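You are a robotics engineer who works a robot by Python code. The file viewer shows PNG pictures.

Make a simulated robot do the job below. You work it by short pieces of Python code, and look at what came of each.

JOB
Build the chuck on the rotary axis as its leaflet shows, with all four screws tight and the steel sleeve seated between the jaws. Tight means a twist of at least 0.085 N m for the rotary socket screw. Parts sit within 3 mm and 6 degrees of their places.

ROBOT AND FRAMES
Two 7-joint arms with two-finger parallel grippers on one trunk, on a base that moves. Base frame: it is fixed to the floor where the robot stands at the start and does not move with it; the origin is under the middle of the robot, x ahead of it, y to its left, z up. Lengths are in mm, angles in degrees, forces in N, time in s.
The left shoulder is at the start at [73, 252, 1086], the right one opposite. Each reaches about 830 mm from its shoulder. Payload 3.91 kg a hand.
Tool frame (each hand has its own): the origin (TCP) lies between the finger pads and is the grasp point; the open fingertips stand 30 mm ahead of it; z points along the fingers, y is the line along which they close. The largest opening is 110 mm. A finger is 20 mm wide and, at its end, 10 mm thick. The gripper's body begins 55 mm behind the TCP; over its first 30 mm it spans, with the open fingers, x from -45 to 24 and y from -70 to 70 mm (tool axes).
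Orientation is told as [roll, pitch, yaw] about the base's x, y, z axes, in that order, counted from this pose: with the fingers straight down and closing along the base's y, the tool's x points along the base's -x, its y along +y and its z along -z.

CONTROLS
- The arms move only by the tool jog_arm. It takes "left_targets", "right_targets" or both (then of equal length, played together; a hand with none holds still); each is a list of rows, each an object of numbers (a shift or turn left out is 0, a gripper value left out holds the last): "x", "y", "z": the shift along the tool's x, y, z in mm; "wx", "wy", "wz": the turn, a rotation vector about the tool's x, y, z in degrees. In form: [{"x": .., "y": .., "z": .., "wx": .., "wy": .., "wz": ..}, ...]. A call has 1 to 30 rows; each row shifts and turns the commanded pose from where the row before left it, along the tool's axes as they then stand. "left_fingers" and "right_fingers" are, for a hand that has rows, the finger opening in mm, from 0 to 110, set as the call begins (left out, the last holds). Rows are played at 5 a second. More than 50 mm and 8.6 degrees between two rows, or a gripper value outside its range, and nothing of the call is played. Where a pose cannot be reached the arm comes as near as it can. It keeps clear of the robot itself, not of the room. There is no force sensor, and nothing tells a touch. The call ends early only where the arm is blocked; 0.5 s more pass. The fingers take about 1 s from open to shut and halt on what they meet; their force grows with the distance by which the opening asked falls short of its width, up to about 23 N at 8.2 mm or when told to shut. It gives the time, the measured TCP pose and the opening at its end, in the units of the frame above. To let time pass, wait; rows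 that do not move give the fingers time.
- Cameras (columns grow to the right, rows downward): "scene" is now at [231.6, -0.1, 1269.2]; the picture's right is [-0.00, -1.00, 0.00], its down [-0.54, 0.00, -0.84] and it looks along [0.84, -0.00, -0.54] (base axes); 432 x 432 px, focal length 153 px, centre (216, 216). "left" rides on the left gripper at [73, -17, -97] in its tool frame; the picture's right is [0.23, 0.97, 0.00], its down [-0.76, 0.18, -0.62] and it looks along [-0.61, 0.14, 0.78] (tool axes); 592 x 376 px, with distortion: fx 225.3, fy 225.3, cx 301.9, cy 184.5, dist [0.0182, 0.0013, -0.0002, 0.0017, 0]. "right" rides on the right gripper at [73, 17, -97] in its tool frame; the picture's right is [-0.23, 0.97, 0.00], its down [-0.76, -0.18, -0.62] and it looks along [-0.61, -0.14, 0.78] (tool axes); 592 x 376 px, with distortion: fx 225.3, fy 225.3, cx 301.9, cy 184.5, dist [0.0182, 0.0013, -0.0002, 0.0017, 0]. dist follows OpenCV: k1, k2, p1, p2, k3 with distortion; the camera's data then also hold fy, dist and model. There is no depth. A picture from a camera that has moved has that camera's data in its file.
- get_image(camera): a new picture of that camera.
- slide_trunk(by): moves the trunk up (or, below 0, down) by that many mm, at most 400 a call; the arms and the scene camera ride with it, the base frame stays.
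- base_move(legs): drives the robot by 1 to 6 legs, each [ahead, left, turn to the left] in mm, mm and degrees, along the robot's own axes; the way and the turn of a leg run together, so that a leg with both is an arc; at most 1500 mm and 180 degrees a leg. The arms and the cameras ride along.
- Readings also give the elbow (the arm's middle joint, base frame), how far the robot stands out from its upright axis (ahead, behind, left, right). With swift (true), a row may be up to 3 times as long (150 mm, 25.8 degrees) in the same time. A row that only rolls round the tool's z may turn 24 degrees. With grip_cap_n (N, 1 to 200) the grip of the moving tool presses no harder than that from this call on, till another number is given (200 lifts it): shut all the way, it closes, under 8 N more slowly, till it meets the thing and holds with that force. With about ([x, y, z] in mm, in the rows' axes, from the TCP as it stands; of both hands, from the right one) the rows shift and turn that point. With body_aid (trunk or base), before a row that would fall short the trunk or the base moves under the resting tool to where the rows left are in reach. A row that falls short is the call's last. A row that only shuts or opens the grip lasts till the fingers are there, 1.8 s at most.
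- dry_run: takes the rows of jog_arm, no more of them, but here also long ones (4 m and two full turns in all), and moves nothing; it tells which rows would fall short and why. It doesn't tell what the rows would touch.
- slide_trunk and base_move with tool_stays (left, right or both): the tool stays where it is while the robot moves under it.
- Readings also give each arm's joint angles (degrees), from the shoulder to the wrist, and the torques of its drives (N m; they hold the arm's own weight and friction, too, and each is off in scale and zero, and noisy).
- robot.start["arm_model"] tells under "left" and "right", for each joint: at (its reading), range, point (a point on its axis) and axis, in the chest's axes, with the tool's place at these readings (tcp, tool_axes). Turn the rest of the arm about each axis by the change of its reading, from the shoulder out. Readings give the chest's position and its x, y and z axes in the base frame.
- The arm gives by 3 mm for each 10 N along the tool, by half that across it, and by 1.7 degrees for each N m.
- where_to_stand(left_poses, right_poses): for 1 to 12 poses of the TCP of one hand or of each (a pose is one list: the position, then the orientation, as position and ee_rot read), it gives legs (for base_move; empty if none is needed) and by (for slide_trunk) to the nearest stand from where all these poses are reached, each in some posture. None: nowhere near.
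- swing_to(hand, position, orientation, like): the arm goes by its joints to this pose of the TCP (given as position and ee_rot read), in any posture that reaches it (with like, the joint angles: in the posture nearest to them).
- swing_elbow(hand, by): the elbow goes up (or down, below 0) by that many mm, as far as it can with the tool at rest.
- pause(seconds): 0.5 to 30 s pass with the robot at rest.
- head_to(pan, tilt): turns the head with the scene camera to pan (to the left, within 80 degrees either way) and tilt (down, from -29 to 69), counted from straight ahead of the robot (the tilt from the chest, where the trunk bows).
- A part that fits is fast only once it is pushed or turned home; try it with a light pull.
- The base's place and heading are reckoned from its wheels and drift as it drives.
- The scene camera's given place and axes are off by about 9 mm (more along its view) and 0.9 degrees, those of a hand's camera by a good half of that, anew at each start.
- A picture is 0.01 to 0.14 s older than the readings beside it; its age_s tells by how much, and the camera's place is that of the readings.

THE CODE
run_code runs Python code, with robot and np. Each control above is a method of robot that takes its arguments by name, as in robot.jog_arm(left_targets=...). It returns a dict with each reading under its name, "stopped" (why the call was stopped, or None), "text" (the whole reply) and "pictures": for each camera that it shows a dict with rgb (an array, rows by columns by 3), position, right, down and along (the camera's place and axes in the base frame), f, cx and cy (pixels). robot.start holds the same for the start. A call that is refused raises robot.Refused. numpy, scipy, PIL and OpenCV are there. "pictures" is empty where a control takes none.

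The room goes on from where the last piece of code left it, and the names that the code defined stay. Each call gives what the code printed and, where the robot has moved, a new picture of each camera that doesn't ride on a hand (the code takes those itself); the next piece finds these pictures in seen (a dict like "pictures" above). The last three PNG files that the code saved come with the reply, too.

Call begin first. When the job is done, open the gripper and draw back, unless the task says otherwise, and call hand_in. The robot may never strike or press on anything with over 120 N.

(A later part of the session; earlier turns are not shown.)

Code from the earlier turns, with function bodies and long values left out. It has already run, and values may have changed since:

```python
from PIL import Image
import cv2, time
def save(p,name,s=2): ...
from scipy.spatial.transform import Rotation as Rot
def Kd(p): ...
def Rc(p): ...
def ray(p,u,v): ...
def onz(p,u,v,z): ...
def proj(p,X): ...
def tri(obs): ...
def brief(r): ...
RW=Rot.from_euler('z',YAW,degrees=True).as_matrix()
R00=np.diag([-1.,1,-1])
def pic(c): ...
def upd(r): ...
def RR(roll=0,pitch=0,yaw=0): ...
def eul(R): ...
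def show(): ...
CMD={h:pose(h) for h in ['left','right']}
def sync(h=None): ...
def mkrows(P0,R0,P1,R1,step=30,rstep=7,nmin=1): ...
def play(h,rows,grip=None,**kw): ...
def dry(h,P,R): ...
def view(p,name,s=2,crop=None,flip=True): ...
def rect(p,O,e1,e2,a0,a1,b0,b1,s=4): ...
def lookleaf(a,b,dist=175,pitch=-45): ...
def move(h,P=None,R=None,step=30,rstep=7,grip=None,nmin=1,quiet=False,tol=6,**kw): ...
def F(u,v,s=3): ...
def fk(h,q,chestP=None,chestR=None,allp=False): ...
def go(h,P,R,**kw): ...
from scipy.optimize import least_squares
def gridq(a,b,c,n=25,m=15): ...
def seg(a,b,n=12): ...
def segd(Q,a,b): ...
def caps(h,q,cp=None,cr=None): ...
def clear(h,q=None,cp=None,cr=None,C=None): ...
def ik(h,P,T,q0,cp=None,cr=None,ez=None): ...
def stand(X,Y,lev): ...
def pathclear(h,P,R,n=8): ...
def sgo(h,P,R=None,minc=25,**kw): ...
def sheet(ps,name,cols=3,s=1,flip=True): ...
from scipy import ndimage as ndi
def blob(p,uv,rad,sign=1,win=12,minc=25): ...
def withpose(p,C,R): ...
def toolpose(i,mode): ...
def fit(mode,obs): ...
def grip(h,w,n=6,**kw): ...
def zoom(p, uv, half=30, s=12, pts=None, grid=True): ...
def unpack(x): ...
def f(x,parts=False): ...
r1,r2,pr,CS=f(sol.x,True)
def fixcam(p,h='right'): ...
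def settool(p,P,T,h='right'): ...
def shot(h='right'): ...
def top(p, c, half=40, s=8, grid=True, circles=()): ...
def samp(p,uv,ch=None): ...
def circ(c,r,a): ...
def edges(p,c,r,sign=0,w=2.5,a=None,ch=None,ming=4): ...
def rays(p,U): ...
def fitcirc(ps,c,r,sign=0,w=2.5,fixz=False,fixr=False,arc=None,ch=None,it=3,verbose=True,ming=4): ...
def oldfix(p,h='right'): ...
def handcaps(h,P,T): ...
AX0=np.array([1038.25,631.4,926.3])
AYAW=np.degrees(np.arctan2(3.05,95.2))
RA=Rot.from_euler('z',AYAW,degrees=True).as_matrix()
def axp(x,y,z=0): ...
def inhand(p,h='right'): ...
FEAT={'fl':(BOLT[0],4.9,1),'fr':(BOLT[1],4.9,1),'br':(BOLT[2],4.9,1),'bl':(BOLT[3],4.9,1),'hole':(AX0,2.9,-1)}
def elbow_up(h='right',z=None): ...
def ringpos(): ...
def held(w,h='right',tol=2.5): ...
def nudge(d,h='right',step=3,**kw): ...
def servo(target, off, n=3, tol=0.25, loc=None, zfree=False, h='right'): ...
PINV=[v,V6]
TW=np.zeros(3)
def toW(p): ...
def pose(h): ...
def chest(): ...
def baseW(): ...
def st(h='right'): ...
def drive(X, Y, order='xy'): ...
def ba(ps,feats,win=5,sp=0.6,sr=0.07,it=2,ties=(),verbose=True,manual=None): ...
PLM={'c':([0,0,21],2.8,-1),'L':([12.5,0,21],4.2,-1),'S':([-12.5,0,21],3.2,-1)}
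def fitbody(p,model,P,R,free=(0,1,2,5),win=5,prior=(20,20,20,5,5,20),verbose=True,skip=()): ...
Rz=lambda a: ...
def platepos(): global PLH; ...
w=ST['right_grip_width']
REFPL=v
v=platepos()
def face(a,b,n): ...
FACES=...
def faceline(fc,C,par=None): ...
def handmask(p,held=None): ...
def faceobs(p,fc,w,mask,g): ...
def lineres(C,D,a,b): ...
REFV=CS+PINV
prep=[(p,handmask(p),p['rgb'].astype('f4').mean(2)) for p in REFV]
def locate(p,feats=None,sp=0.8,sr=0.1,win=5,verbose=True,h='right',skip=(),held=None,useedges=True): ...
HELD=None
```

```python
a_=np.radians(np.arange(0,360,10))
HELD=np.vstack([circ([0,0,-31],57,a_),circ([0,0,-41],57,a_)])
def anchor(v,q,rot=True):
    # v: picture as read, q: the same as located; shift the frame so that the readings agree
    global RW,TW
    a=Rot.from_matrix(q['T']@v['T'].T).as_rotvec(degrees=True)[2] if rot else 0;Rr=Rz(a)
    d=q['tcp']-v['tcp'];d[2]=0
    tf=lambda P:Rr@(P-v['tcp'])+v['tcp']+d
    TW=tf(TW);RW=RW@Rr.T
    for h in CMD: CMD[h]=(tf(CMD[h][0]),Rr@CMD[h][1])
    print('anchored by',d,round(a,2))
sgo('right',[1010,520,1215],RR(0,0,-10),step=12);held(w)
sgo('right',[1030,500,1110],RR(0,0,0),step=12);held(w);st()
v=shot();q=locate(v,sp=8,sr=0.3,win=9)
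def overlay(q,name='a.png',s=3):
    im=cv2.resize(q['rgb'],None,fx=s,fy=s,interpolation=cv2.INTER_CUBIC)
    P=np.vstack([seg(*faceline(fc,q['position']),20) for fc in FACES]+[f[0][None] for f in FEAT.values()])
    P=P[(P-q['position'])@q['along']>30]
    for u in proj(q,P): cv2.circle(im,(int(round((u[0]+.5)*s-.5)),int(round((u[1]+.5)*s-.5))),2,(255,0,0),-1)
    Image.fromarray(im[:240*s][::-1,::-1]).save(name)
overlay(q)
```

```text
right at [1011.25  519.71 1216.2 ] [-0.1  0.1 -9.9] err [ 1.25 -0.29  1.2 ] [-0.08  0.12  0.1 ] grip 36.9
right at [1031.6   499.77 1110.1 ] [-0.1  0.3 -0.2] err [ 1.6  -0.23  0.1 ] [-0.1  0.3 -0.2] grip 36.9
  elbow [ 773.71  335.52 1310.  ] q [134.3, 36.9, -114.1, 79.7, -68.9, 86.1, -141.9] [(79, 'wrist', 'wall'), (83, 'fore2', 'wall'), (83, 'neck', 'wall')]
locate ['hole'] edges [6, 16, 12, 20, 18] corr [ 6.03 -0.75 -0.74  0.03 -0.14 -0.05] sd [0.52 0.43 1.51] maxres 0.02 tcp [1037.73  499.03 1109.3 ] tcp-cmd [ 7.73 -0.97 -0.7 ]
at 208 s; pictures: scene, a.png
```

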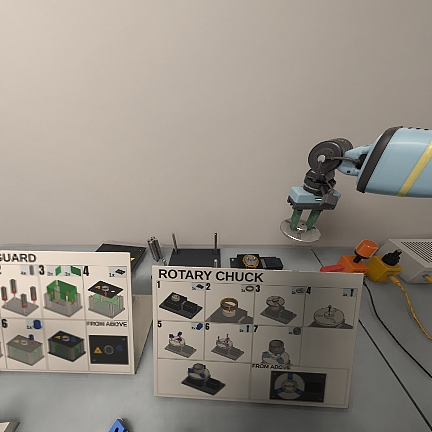

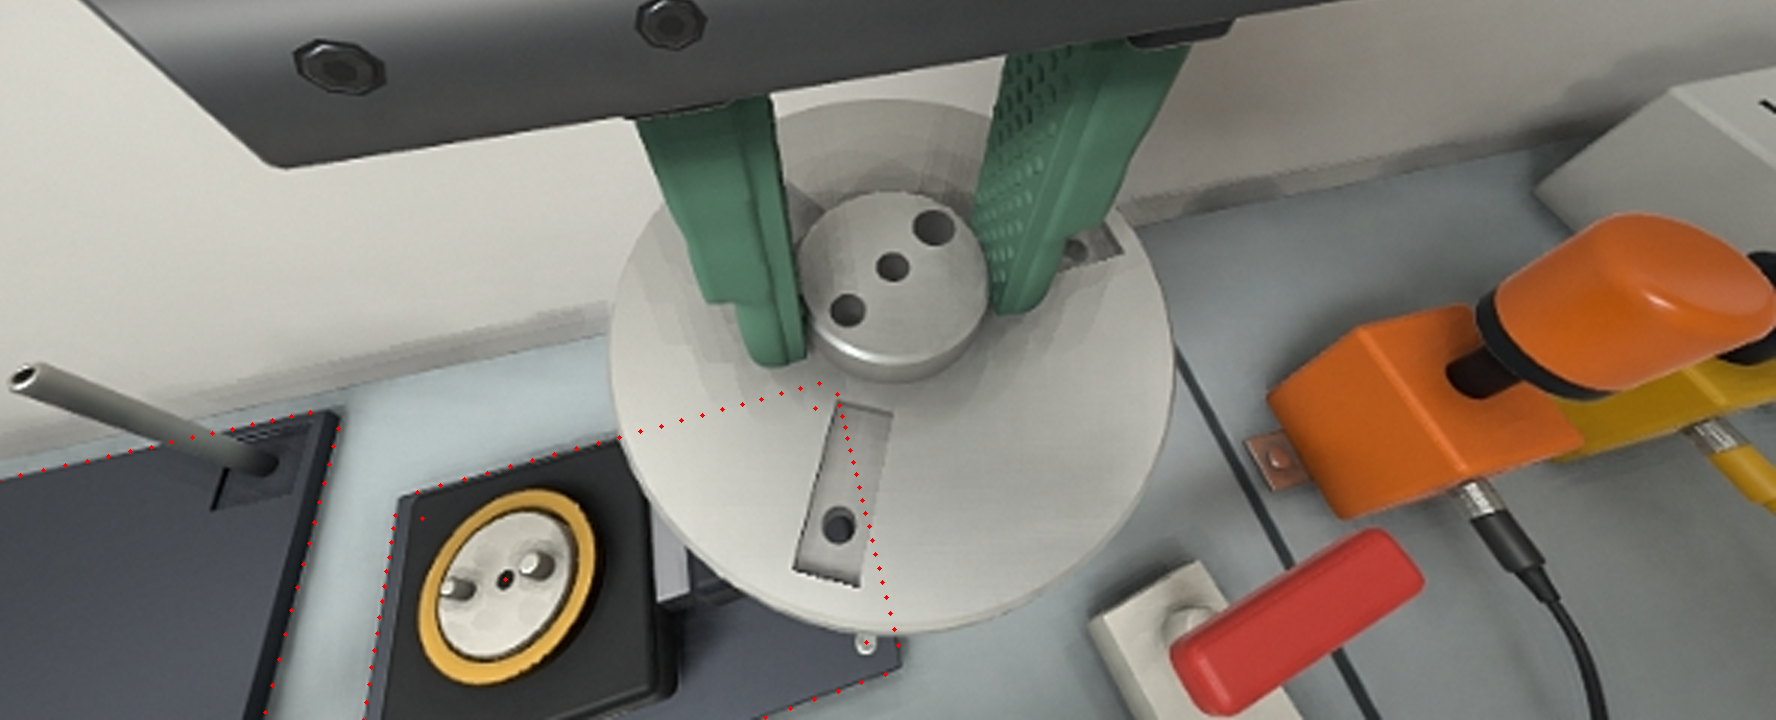

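```python
anchor(v,q)
sgo('right',[1036,580,1060],RR(0,0,-20),step=12);held(w)
upd(robot.swing_elbow(hand='right',by=60));st()
sgo('right',[1038,631.4,1010],RR(0,0,-32),step=10);held(w)
upd(robot.swing_elbow(hand='right',by=40));st()
sgo('right',[1038,631.4,987],step=8);held(w);st()
v=shot();q=locate(v,sp=1.5,sr=0.15);overlay(q)
PLH=fitbody(inhand(v),PLM,[0,0,-41],Rz(-56),free=(0,1,5),skip=['h3'])
fitcirc([inhand(v)],[0,0,-31.1],55.8,0,2,fixr=True,fixz=True)
Pp=q['tcp']+q['T']@R00@PLH[0];Rp=q['T']@R00@PLH[1];print(Pp,Rot.from_matrix(Rp).as_euler('xyz',degrees=True))
```

```text
anchored by [ 6.03 -0.75  0.  ] -0.05
right at [1036.86  579.01 1058.7 ] [ -0.1    0.1  -19.95] err [ 0.86 -0.99 -1.3 ] [-0.06  0.13  0.05] grip 36.9
  elbow [ 797.62  415.1  1353.4 ] q [143.0, 20.4, -137.1, 81.4, -50.7, 66.6, -120.9] [(63, 'body', 'wall'), (67, 'body', 'wall'), (67, 'wrist', 'wall')]
right at [1039.45  630.66 1009.7 ] [  0.     0.2  -32.05] err [ 1.45 -0.74 -0.3 ] [ 0.11  0.17 -0.05] grip 36.9
  elbow [ 818.18  463.28 1337.3 ] q [136.8, 11.8, -139.4, 78.0, -48.4, 60.0, -106.0] [(53, 'body', 'wall'), (58, 'body', 'wall'), (61, 'wrist', 'wall')]
right at [1038.14  630.94  988.5 ] [  0.     0.2  -32.05] err [ 0.14 -0.46  1.5 ] [ 0.11  0.17 -0.05] grip 36.9
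  elbow [ 828.23  457.14 1318.4 ] q [133.9, 13.0, -137.4, 78.2, -52.5, 59.4, -103.9] [(53, 'body', 'wall'), (58, 'body', 'wall'), (61, 'wrist', 'wall')]
locate ['fr'] edges [11, 13, 7, 15, 12] corr [ 0.08 -1.21  0.57  0.02 -0.02  0.05] sd [0.34 0.31 0.17] maxres 0.07 tcp [1038.24  629.84  989.21] tcp-cmd [ 0.24 -1.56  2.21]
body ['c', 'S'] [  0.29  -0.06 -41.  ] [  0.     0.   -56.13] res 0.02
circle [ -0.63  -0.04 -31.1   55.8 ] n 66 mad 0.29
[1038.37  629.71  948.21] [ -0.11   0.11 -88.09]
at 217 s; pictures: scene, a.png
```

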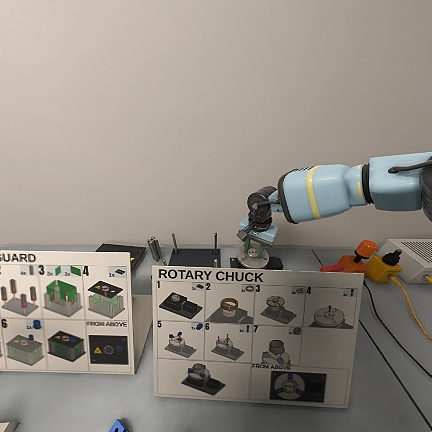

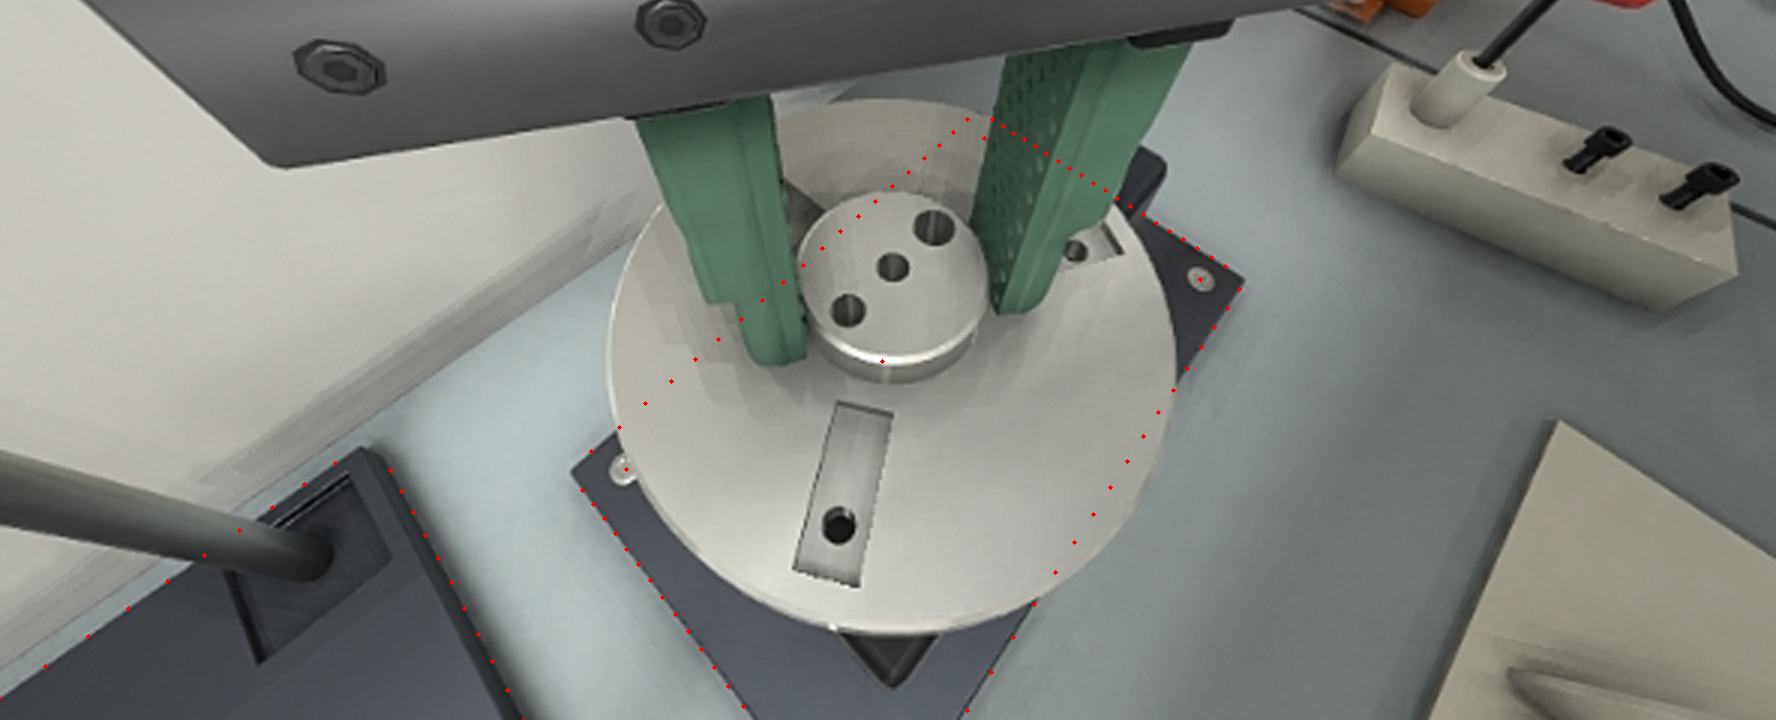

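```python
L2=lambda p:locate(p,sp=1.5,sr=0.12,win=4)
off=[0.3,-0.1,-41.1]
v=servo([AX0[0],AX0[1],941.5],off,4,loc=L2);held(w)
base_err=(v['tcp']-CMD['right'][0])[2]
for dz in (-3,-3,-4,-4):
    nudge([0,0,dz],step=1.5);v=L2(shot());lag=(v['tcp']-CMD['right'][0])[2]-base_err
    P_,R_=fitbody(inhand(v),PLM,[0,0,-41],Rz(-56),free=(0,1,5),skip=['h3'])
    print('   bottom z',round(v['tcp'][2]-41.1,2),'lag',round(lag,2),clear('right')[0])
    if lag>1.6: break
overlay(v)
```

```text
locate ['fr'] edges [11, 13, 7, 15, 12] corr [ 0.09 -1.2   0.58  0.02 -0.02  0.05] sd [0.29 0.27 0.17] maxres 0.07 tcp [1038.24  629.84  989.23] tcp-cmd [ 0.24 -1.56  2.23]
   point [1038.36  629.67  948.12] error [-0.11  1.73 -6.62]
locate ['fr'] edges [13, 13, 7, 15, 11] corr [-0.41  0.47  1.24  0.05 -0.01  0.05] sd [0.27 0.27 0.16] maxres 0.04 tcp [1039.69  630.86  982.26] tcp-cmd [ 1.8  -2.27  1.88]
   point [1039.74  630.72  941.15] error [-1.49  0.68  0.35]
locate ['fr'] edges [13, 14, 7, 16, 11] corr [ 0.1  -0.78  0.96  0.04 -0.02  0.  ] sd [0.27 0.26 0.16] maxres 0.07 tcp [1037.85  631.7   981.89] tcp-cmd [ 1.45 -2.11  1.17]
   point [1037.91  631.57  940.79] error [ 0.34 -0.17  0.71]
locate ['fr'] edges [13, 13, 7, 15, 11] corr [ 0.8  -0.34  0.88  0.01 -0.01  0.1 ] sd [0.27 0.26 0.17] maxres 0.07 tcp [1038.4   630.76  982.76] tcp-cmd [ 1.66 -2.89  1.33]
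   point [1038.5   630.61  941.66] error [-0.25  0.79 -0.16]
locate ['fr'] edges [13, 14, 7, 15, 10] corr [-0.06 -1.49  0.69 -0.   -0.01  0.  ] sd [0.26 0.25 0.17] maxres 0.09 tcp [1037.95  631.1   979.1 ] tcp-cmd [ 1.22 -2.55  0.67]
body ['c', 'S'] [  0.29  -0.04 -41.  ] [  0.     0.   -56.04] res 0.01
   bottom z 938.0 lag -0.66 (54, 'body', 'wall')
locate ['fr'] edges [13, 14, 7, 15, 9] corr [ 0.1  -1.33  0.93  0.02 -0.02  0.03] sd [0.26 0.24 0.16] maxres 0.06 tcp [1037.69  631.36  975.96] tcp-cmd [ 0.96 -2.28  0.53]
body ['c', 'S'] [  0.28  -0.03 -41.  ] [  0.     0.   -56.09] res 0.0
   bottom z 934.86 lag -0.8 (52, 'fore', 'leafA')
locate ['fr'] edges [14, 3, 14, 7, 16, 9] corr [-0.18 -1.08  0.66  0.02 -0.01  0.05] sd [0.25 0.23 0.16] maxres 0.08 tcp [1038.04  631.45  971.47] tcp-cmd [ 1.31 -2.2   0.04]
body ['c', 'S'] [  0.28  -0.04 -41.  ] [  0.     0.   -56.09] res 0.01
   bottom z 930.37 lag -1.29 (49, 'fore', 'leafA')
locate ['fr'] edges [15, 4, 14, 7, 16, 9] corr [ 0.1  -0.74  0.7  -0.01 -0.01  0.09] sd [0.24 0.23 0.16] maxres 0.1 tcp [1037.9   631.52  968.41] tcp-cmd [ 1.16 -2.12  0.98]
body ['c', 'S'] [  0.27  -0.04 -41.  ] [  0.     0.   -56.19] res 0.01
   bottom z 927.31 lag -0.35 (48, 'fore', 'leafA')
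at 223 s; pictures: scene, a.png
```

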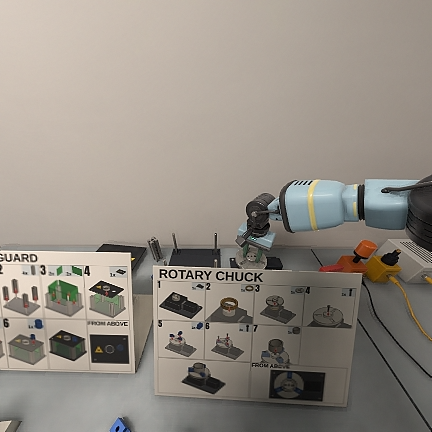

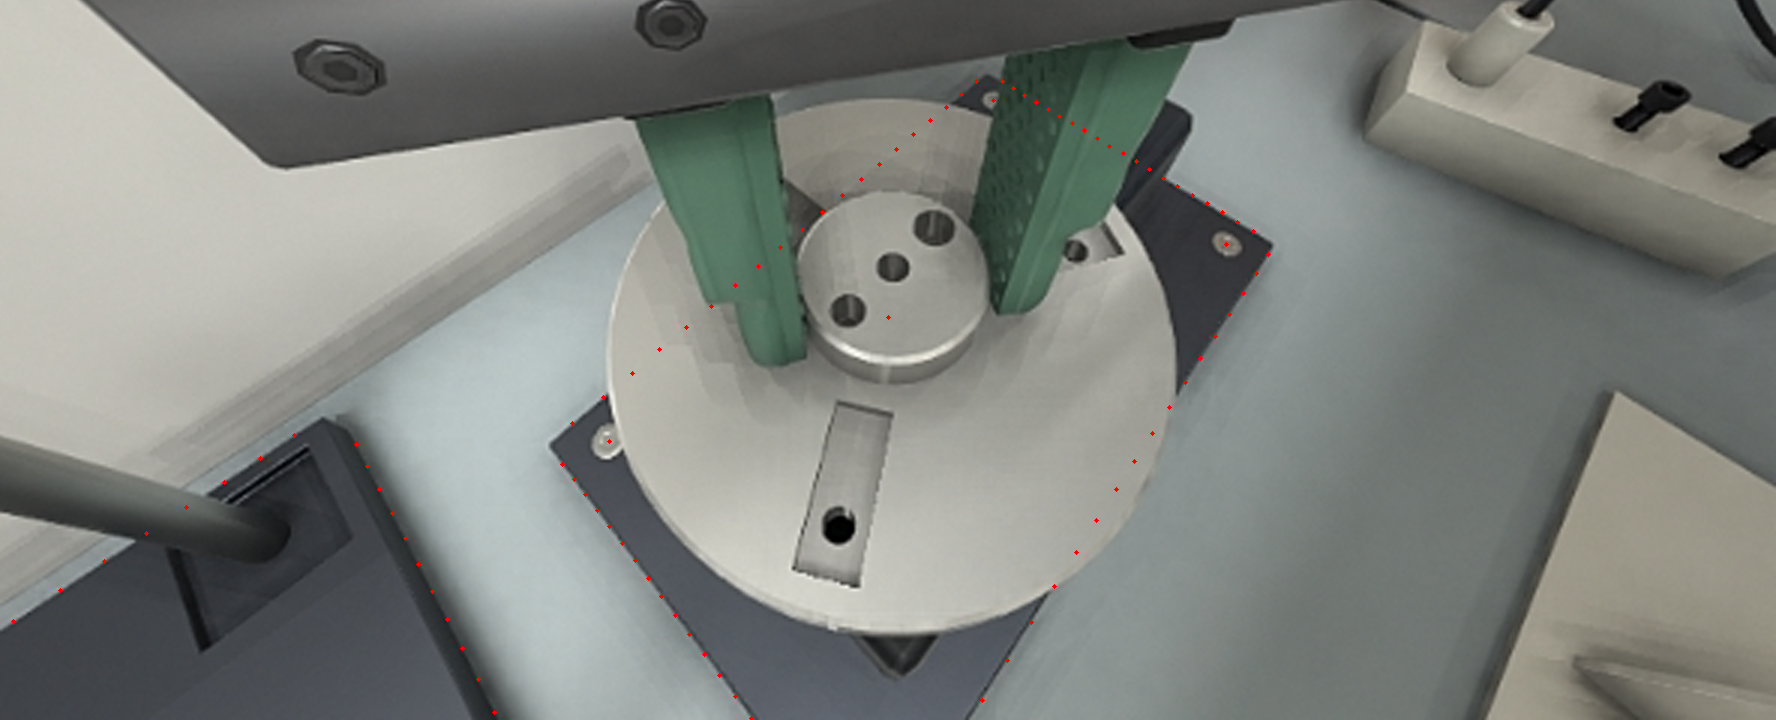

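```python
for dz in (-2,-2):
    nudge([0,0,dz],step=1);v=L2(shot());print('   bottom z',round(v['tcp'][2]-41.1,2))
nudge([0,0,2.5],step=1)
grip('right',60);HELD=None
nudge([0,0,35],step=12)
PV=[]
for P,e in [([1038,631,1000],(0,0,-32)),([1030,640,1000],(0,0,10)),([1038,610,1010],(0,0,-80)),([1045,620,990],(0,0,-10))]:
    sgo('right',P,RR(*e),quiet=True);PV.append(L2(shot()));print(clear('right')[0])
RPL=Rz(AYAW-90)
PF={n:(AX0+RPL@np.array(x,float),r,sg) for n,(x,r,sg) in PLM.items()}
PX2,_=ba(PV,PF,sp=0.2,sr=0.04,ties=[('c','L','S'),('h1','h2','h3')])
for n in PX2: print(n,PX2[n]-PF[n][0])
sheet([top(p,axp(0,0,10),65,4.5) for p in PV],'a.png',2,flip=False)
```

```text
locate ['fr'] edges [15, 4, 14, 7, 15, 9] corr [ 0.04 -0.74  0.77 -0.02  0.    0.08] sd [0.24 0.23 0.15] maxres 0.08 tcp [1037.94  631.48  968.3 ] tcp-cmd [ 1.21 -2.16  2.87]
   bottom z 927.2
locate ['fr'] edges [15, 4, 14, 7, 16, 9] corr [ 0.03 -0.39  0.65  0.02 -0.02  0.06] sd [0.24 0.22 0.15] maxres 0.06 tcp [1037.9   631.61  968.25] tcp-cmd [ 1.16 -2.04  4.81]
   bottom z 927.15
locate ['fr', 'br'] edges [17, 9, 13, 10, 15, 12] corr [-0.18 -0.36  0.48 -0.    0.01  0.01] sd [0.29 0.28 0.18] maxres 0.09 tcp [1038.84  628.68 1001.53] tcp-cmd [ 0.84 -2.32  1.53]
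(53, 'body', 'wall')
locate ['fl', 'fr', 'br'] edges [29, 5, 10, 10, 22, 9] corr [-1.38 -0.6   0.26  0.05  0.01 -0.06] sd [0.23 0.25 0.15] maxres 0.11 tcp [1029.99  637.24 1000.71] tcp-cmd [-0.01 -2.76  0.71]
(57, 'fore', 'leafA')
locate ['fr', 'br'] edges [9, 11] corr [ 0.61 -0.11  1.09  0.   -0.02  0.01] sd [0.39 0.53 0.66] maxres 0.17 tcp [1038.79  607.12 1012.81] tcp-cmd [ 0.79 -2.88  2.81]
(45, 'body', 'wall')
locate ['fr'] edges [19, 3, 4, 7, 21, 17] corr [-1.26 -1.08  1.02 -0.05  0.02  0.03] sd [0.28 0.34 0.15] maxres 0.01 tcp [1046.82  619.55  991.68] tcp-cmd [ 1.82 -0.45  1.68]
(49, 'fore', 'leafA')
c [1037.92  631.82  948.45] views [0, 1, 2, 3]
L [1038.19  619.2   948.45] views [0, 2, 3]
S [1037.59  644.2   948.44] views [0, 1, 2, 3]
h1 [1080.77  632.93  934.26] views [0, 1, 2, 3]
h2 [1017.55  594.24  934.26] views [0, 1, 2, 3]
h3 [1015.55  668.26  934.26] views [0, 1, 2, 3]
rms px 0.10014018716128083
c [-0.33  0.42  1.15]
L [-0.46  0.29  1.15]
S [-0.26  0.3   1.14]
h1 [-0.16  0.17  0.96]
h2 [-0.55  0.48  0.96]
h3 [-0.17  0.58  0.96]
at 235 s; pictures: scene, a.png
```

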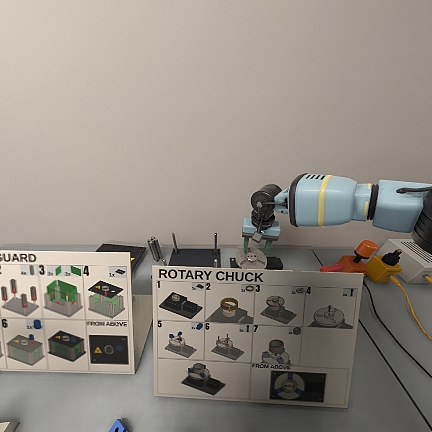

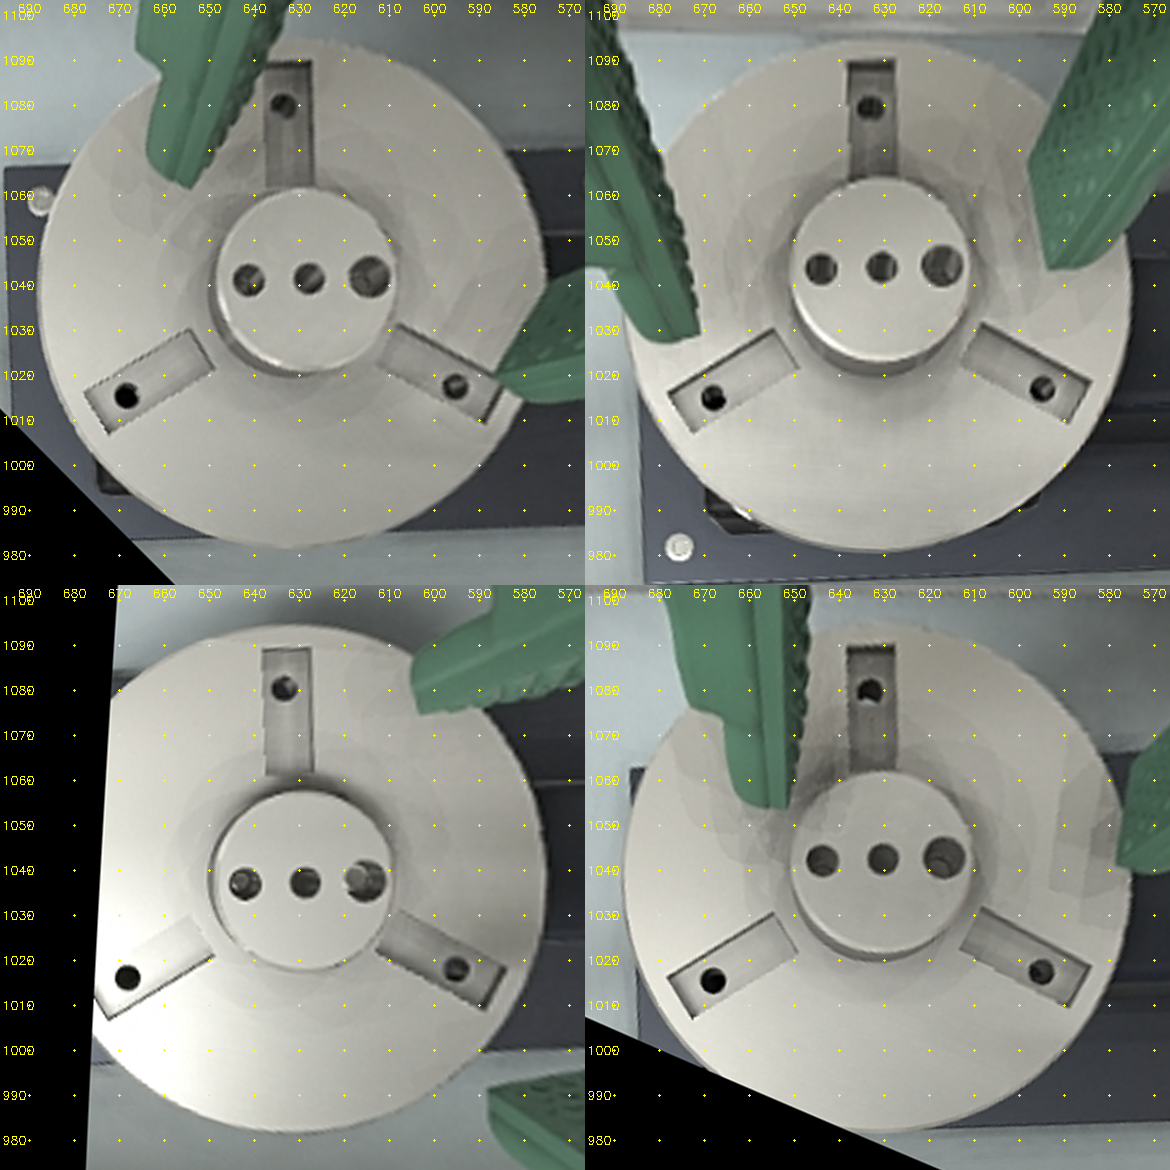

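```python
FEAT.pop('hole')
for n in PX2: FEAT[n]=(PX2[n],{'c':3.3,'L':4.4,'S':3.4}.get(n,2.8),-1)
def leave_axis(step=25):
    P,R=CMD['right']
    sgo('right',[min(P[0],1040),P[1],1110],step=step,quiet=True)
    sgo('right',[1005,600,1215],RR(0,0,-10),step=step,quiet=True)
    sgo('right',[920,590,1240],RR(0,0,-10),step=step,quiet=True);st()
leave_axis()
drive(270,1400,'xy');sync()
sgo('right',[660,1270,1100],RR(0,0,0));st();K1=shot();view(K1,'a.png',3)
```

```text
elbow [ 739.13  346.24 1390.3 ] q [152.2, 35.0, -107.8, 96.8, -55.2, 94.5, -112.2] [(163, 'body', 'leafA'), (175, 'body', 'leafA'), (180, 'body', 'leafA')]
base [ 260.48 1404.18] 0.15 right-cmd [ 6.39 -3.19  1.1 ]
right at [ 657.45 1271.6  1100.5 ] [-0.2  -0.2  -0.15] err [-2.55  1.6   0.5 ] [-0.2  -0.2  -0.15] grip 59.9
  elbow [ 556.86  986.63 1351.5 ] q [142.2, 34.6, -111.6, 118.4, -67.0, 76.9, -103.9] [(163, 'body', 'keyL'), (164, 'body', 'keyL'), (177, 'body', 'keyL')]
at 248 s; pictures: scene, a.png
```

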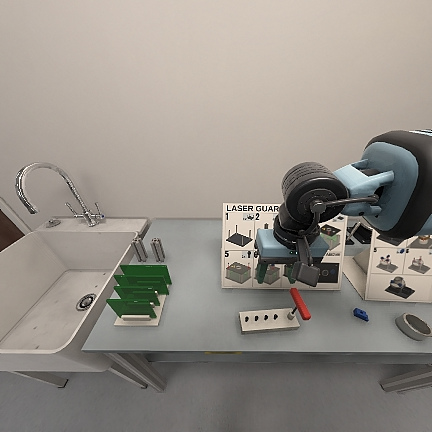

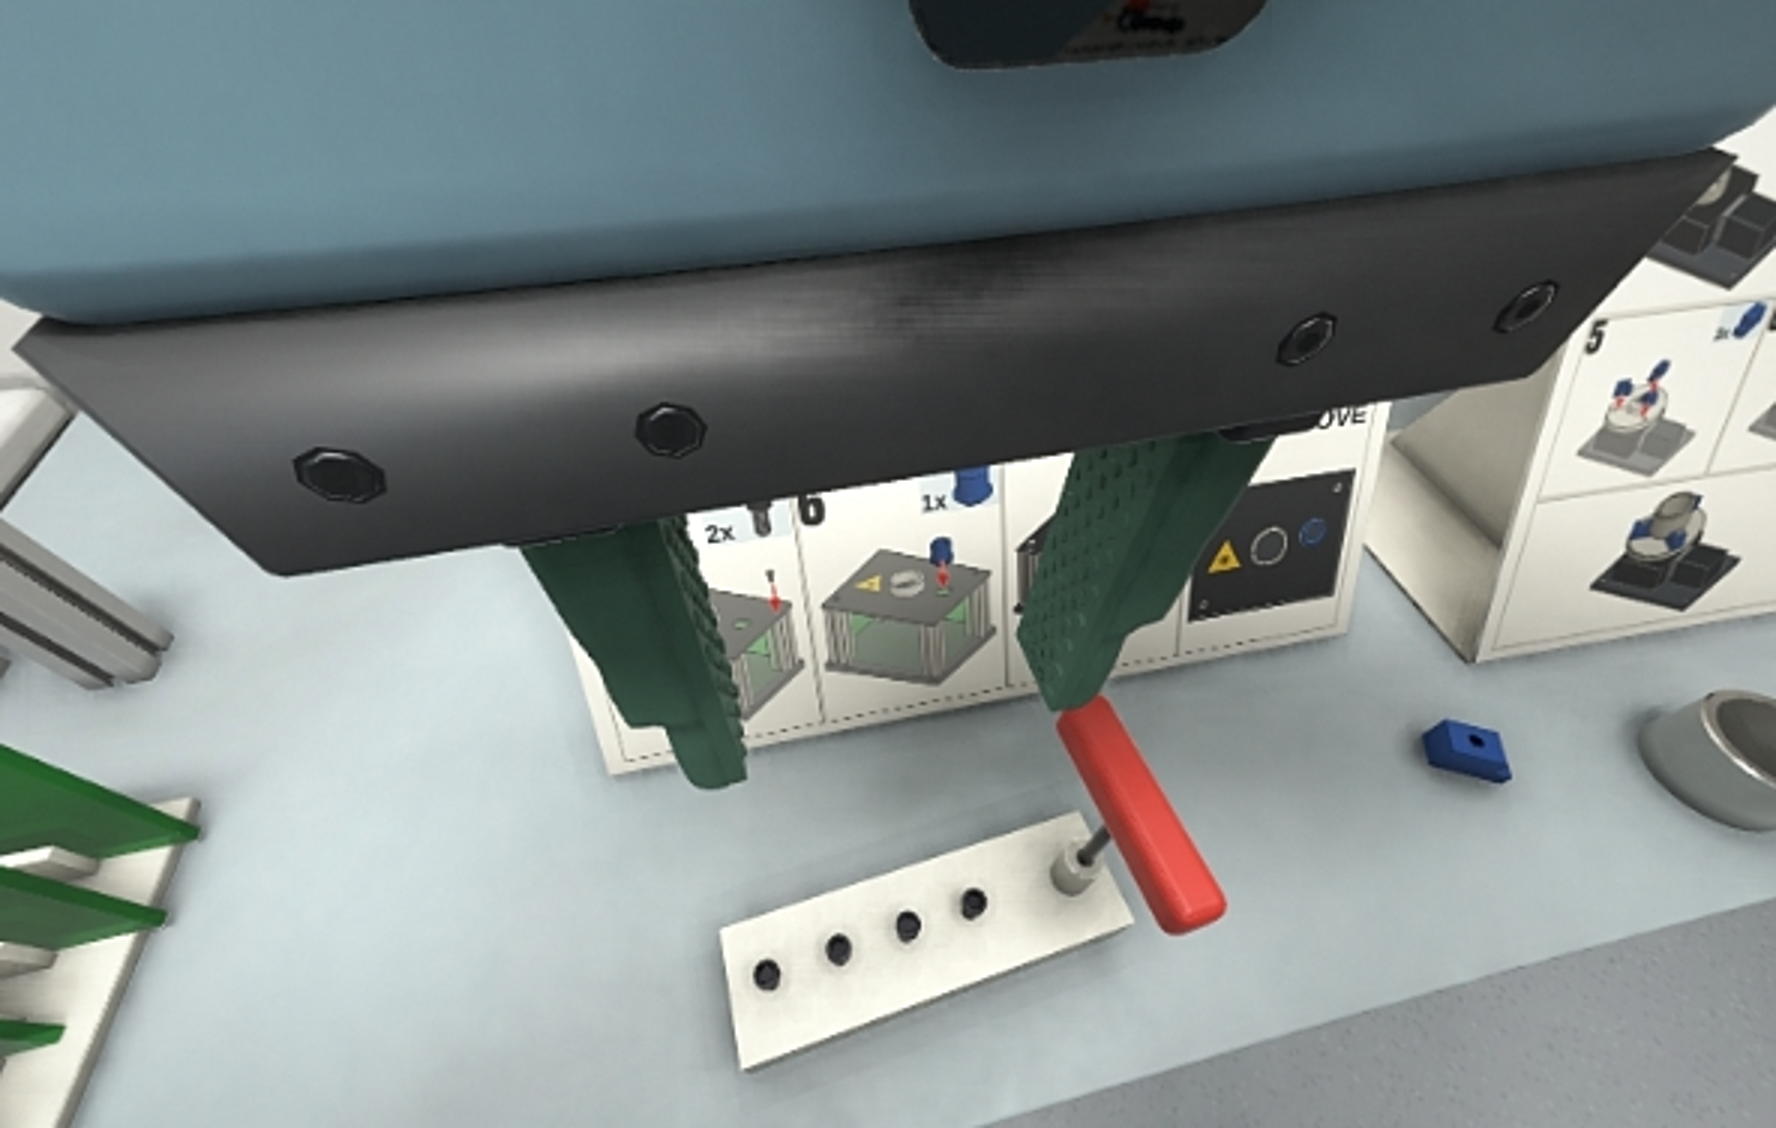

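```python
sc=[onz(K1,*F(u,v),910) for u,v in [(767,972),(839,947),(907,924),(973,902)]];print(np.array(sc),onz(K1,*F(1085,858),910))
KV=[K1]
for P,e in [([650,1215,1050],(0,0,0)),([590,1290,1000],(0,0,0)),([645,1305,980],(0,0,0)),([645,1300,975],(0,0,-45)),([645,1300,975],(0,0,-88)),([645,1360,975],(0,0,-88))]:
    if P[2]<1000 and CMD['right'][0][2]>1020: pass
    sgo('right',P,RR(*e),quiet=True);KV.append(shot());print(clear('right')[0])
sheet(KV[1:],'a.png',2,1.5)
```

```text
[[ 643.72 1314.92  910.  ]
 [ 645.43 1287.89  910.  ]
 [ 646.97 1261.26  910.  ]
 [ 648.47 1234.35  910.  ]] [ 653.61 1185.04  910.  ]
(112, 'body', 'keyL')
(75, 'body', 'keyL')
(65, 'body', 'keyL')
(59, 'body', 'keyL')
(79, 'body', 'keyL')
(129, 'body', 'leafB')
at 257 s; pictures: scene, a.png
```

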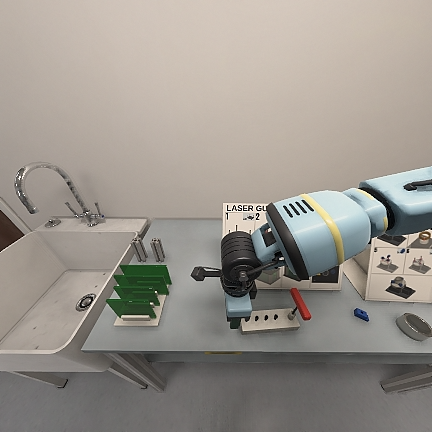

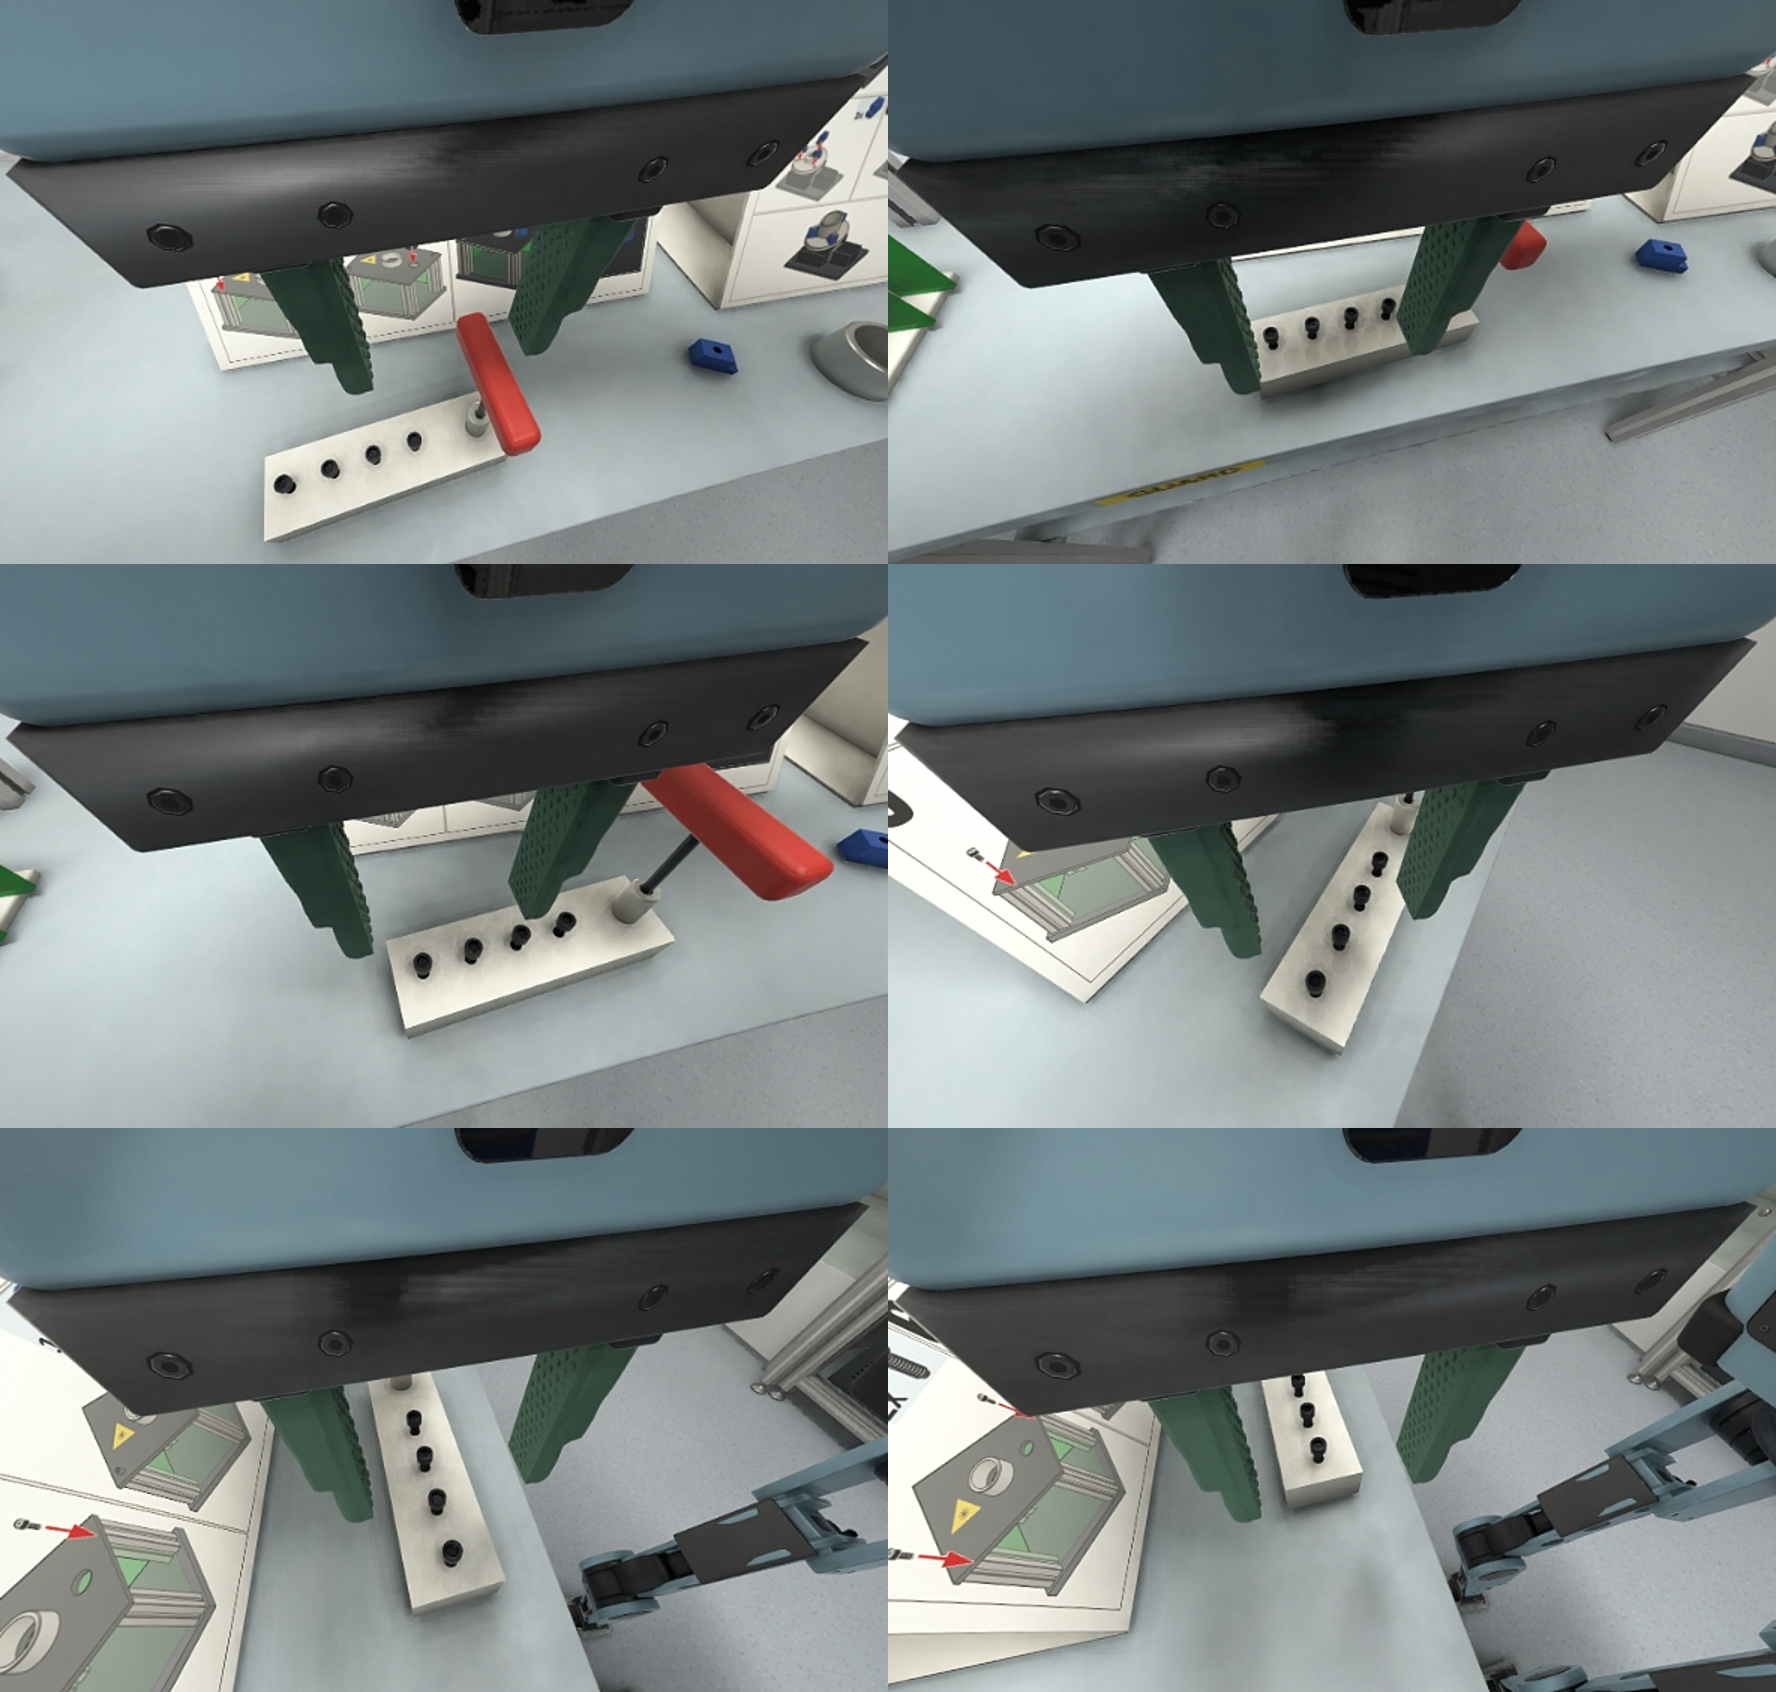

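```python
def sdf(p,uv,half=40,thr=None,s=4,ch=None,dark=True):
    u0,v0=int(round(uv[0]))-half,int(round(uv[1]))-half
    g=p['rgb'].astype('f4');g=g.mean(2) if ch is None else g@np.array(ch,'f4')
    M=np.array([[s,0,-u0*s],[0,s,-v0*s]],float);G=cv2.warpAffine(g,M,(2*half*s,2*half*s),flags=cv2.INTER_CUBIC,borderMode=cv2.BORDER_REPLICATE)
    if thr is None: thr=(np.percentile(G,1)+np.percentile(G[half*s//2:-half*s//2,half*s//2:-half*s//2],60))/2+8
    m=ndi.binary_fill_holes(G<thr if dark else G>thr)
    D=(ndi.distance_transform_edt(~m)-ndi.distance_transform_edt(m))/s;D=ndi.gaussian_filter(D,1.5)
    return lambda U:ndi.map_coordinates(D,[(U[:,1]-v0)*s,(U[:,0]-u0)*s],order=1,mode='nearest')
def cylsil(C,c,R,r,z0,z1,ntop=12,nside=3,nbot=(0.5,0.7,0.9)):
    # outline points of a cylinder from z0 (low) to z1 (high) on the axis through c with frame R
    l=R.T@(C-c);ph=np.arctan2(l[1],l[0]);al=np.arccos(min(0.99,r/np.hypot(l[0],l[1])))
    pt=lambda a,z:[r*np.cos(a),r*np.sin(a),z]
    P=[pt(ph+a,z1) for a in np.linspace(al,2*np.pi-al,ntop)]
    P+=[pt(ph+sg*al,z) for sg in (-1,1) for z in np.linspace(z0,z1,nside+2)[1:-1]]
    P+=[pt(ph+sg*al*k,z0) for sg in (-1,1) for k in nbot]
    return c+np.array(P)@R.T
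I3=np.eye(3)
def screwsil(C,c,rh,hh,rs,L,R=I3):
    return np.vstack([cylsil(C,c,R,rh,-hh,0,nbot=(0.7,0.9)),cylsil(C,c,R,rs,-L,-L+0.5,ntop=0,nside=1,nbot=(0.1,0.4,0.7,0.95))])
def fit_screws(ps,cs,dims,free_dims=True,sp=0.6,sr=0.07,skip=()):
    cs=np.array(cs,float);n=len(cs);cur=ps
    for it in range(2):
        S={}
        for i,p in enumerate(cur):
            mk_=handmask(p)
            for j in range(n):
                uv=proj(p,cs[j])[0]
                if (i,j) not in skip and 12<uv[0]<580 and 14<uv[1]<360 and not mk_[int(uv[1]),int(uv[0])] and not mk_[int(uv[1])+8,int(uv[0])]: S[i,j]=sdf(p,uv,24,thr=105)
        mk=lambda x:[settool(p,p['tcp']+d[:3],Rot.from_rotvec(d[3:],degrees=True).as_matrix()@p['T']) for p,d in zip(ps,x[3*n+4:].reshape(-1,6))]
        def f(x):
            c=x[:3*n].reshape(-1,3);d=x[3*n:3*n+4];q=mk(x)
            return np.concatenate([D(proj(q[i],screwsil(q[i]['position'],c[j],*d)))/0.5 for (i,j),D in S.items()]+[(x[3*n+4:].reshape(-1,6)/[sp,sp,sp,sr,sr,sr]).ravel(),(d-dims)/(3 if free_dims else 0.01),(c[:,2]-c[0,2])/0.1,(c-cs).ravel()/20])
        s=least_squares(f,np.r_[cs.ravel(),dims,np.zeros(6*len(ps))],loss='soft_l1',f_scale=1,diff_step=None,x_scale=1.0);cs=s.x[:3*n].reshape(-1,3);dims=s.x[3*n:3*n+4];cur=mk(s.x)
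    print(cs,dims,len(S),'mad',np.median(np.abs(s.fun))*0.5);return cs,dims,cur
X_,_=tri([(KV[0],*F(767,972)),(KV[3],*F(423,962-564,1.5)),(KV[6],*F(1319-888,1447-1128,1.5)),(KV[2],*F(1271-888,333,1.5))]);print(X_,_)
sc=[onz(K1,*F(u,v),X_[2]) for u,v in [(767,972),(839,947),(907,924),(973,902)]]
SC,SD,KC=fit_screws(KV,sc,np.array([5.,7,2.9,16]))
sheet([zoom(p,proj(p,SC[0])[0]-[0,4],18,12,proj(p,screwsil(p['position'],SC[0],*SD)),grid=False) for p in KC[1:]],'a.png',3)
sheet([top(p,[650,1190,z],50,5) for z in (988,993) for p in (KC[0],KC[1],KC[3])],'b.png',3,flip=False)
```

```text
[ 644.36 1314.97  902.59] [0.8150923460767205, 1.0317581825023059, 1.8637116362218882, 0.8581486210552067]
[[ 643.76 1315.08  905.12]
 [ 645.64 1287.44  905.13]
 [ 647.47 1259.73  905.08]
 [ 649.32 1232.05  905.11]] [ 4.69  5.55  3.5  16.58] 26 mad 0.1518476109895248
at 257 s; pictures: a.png, b.png
```

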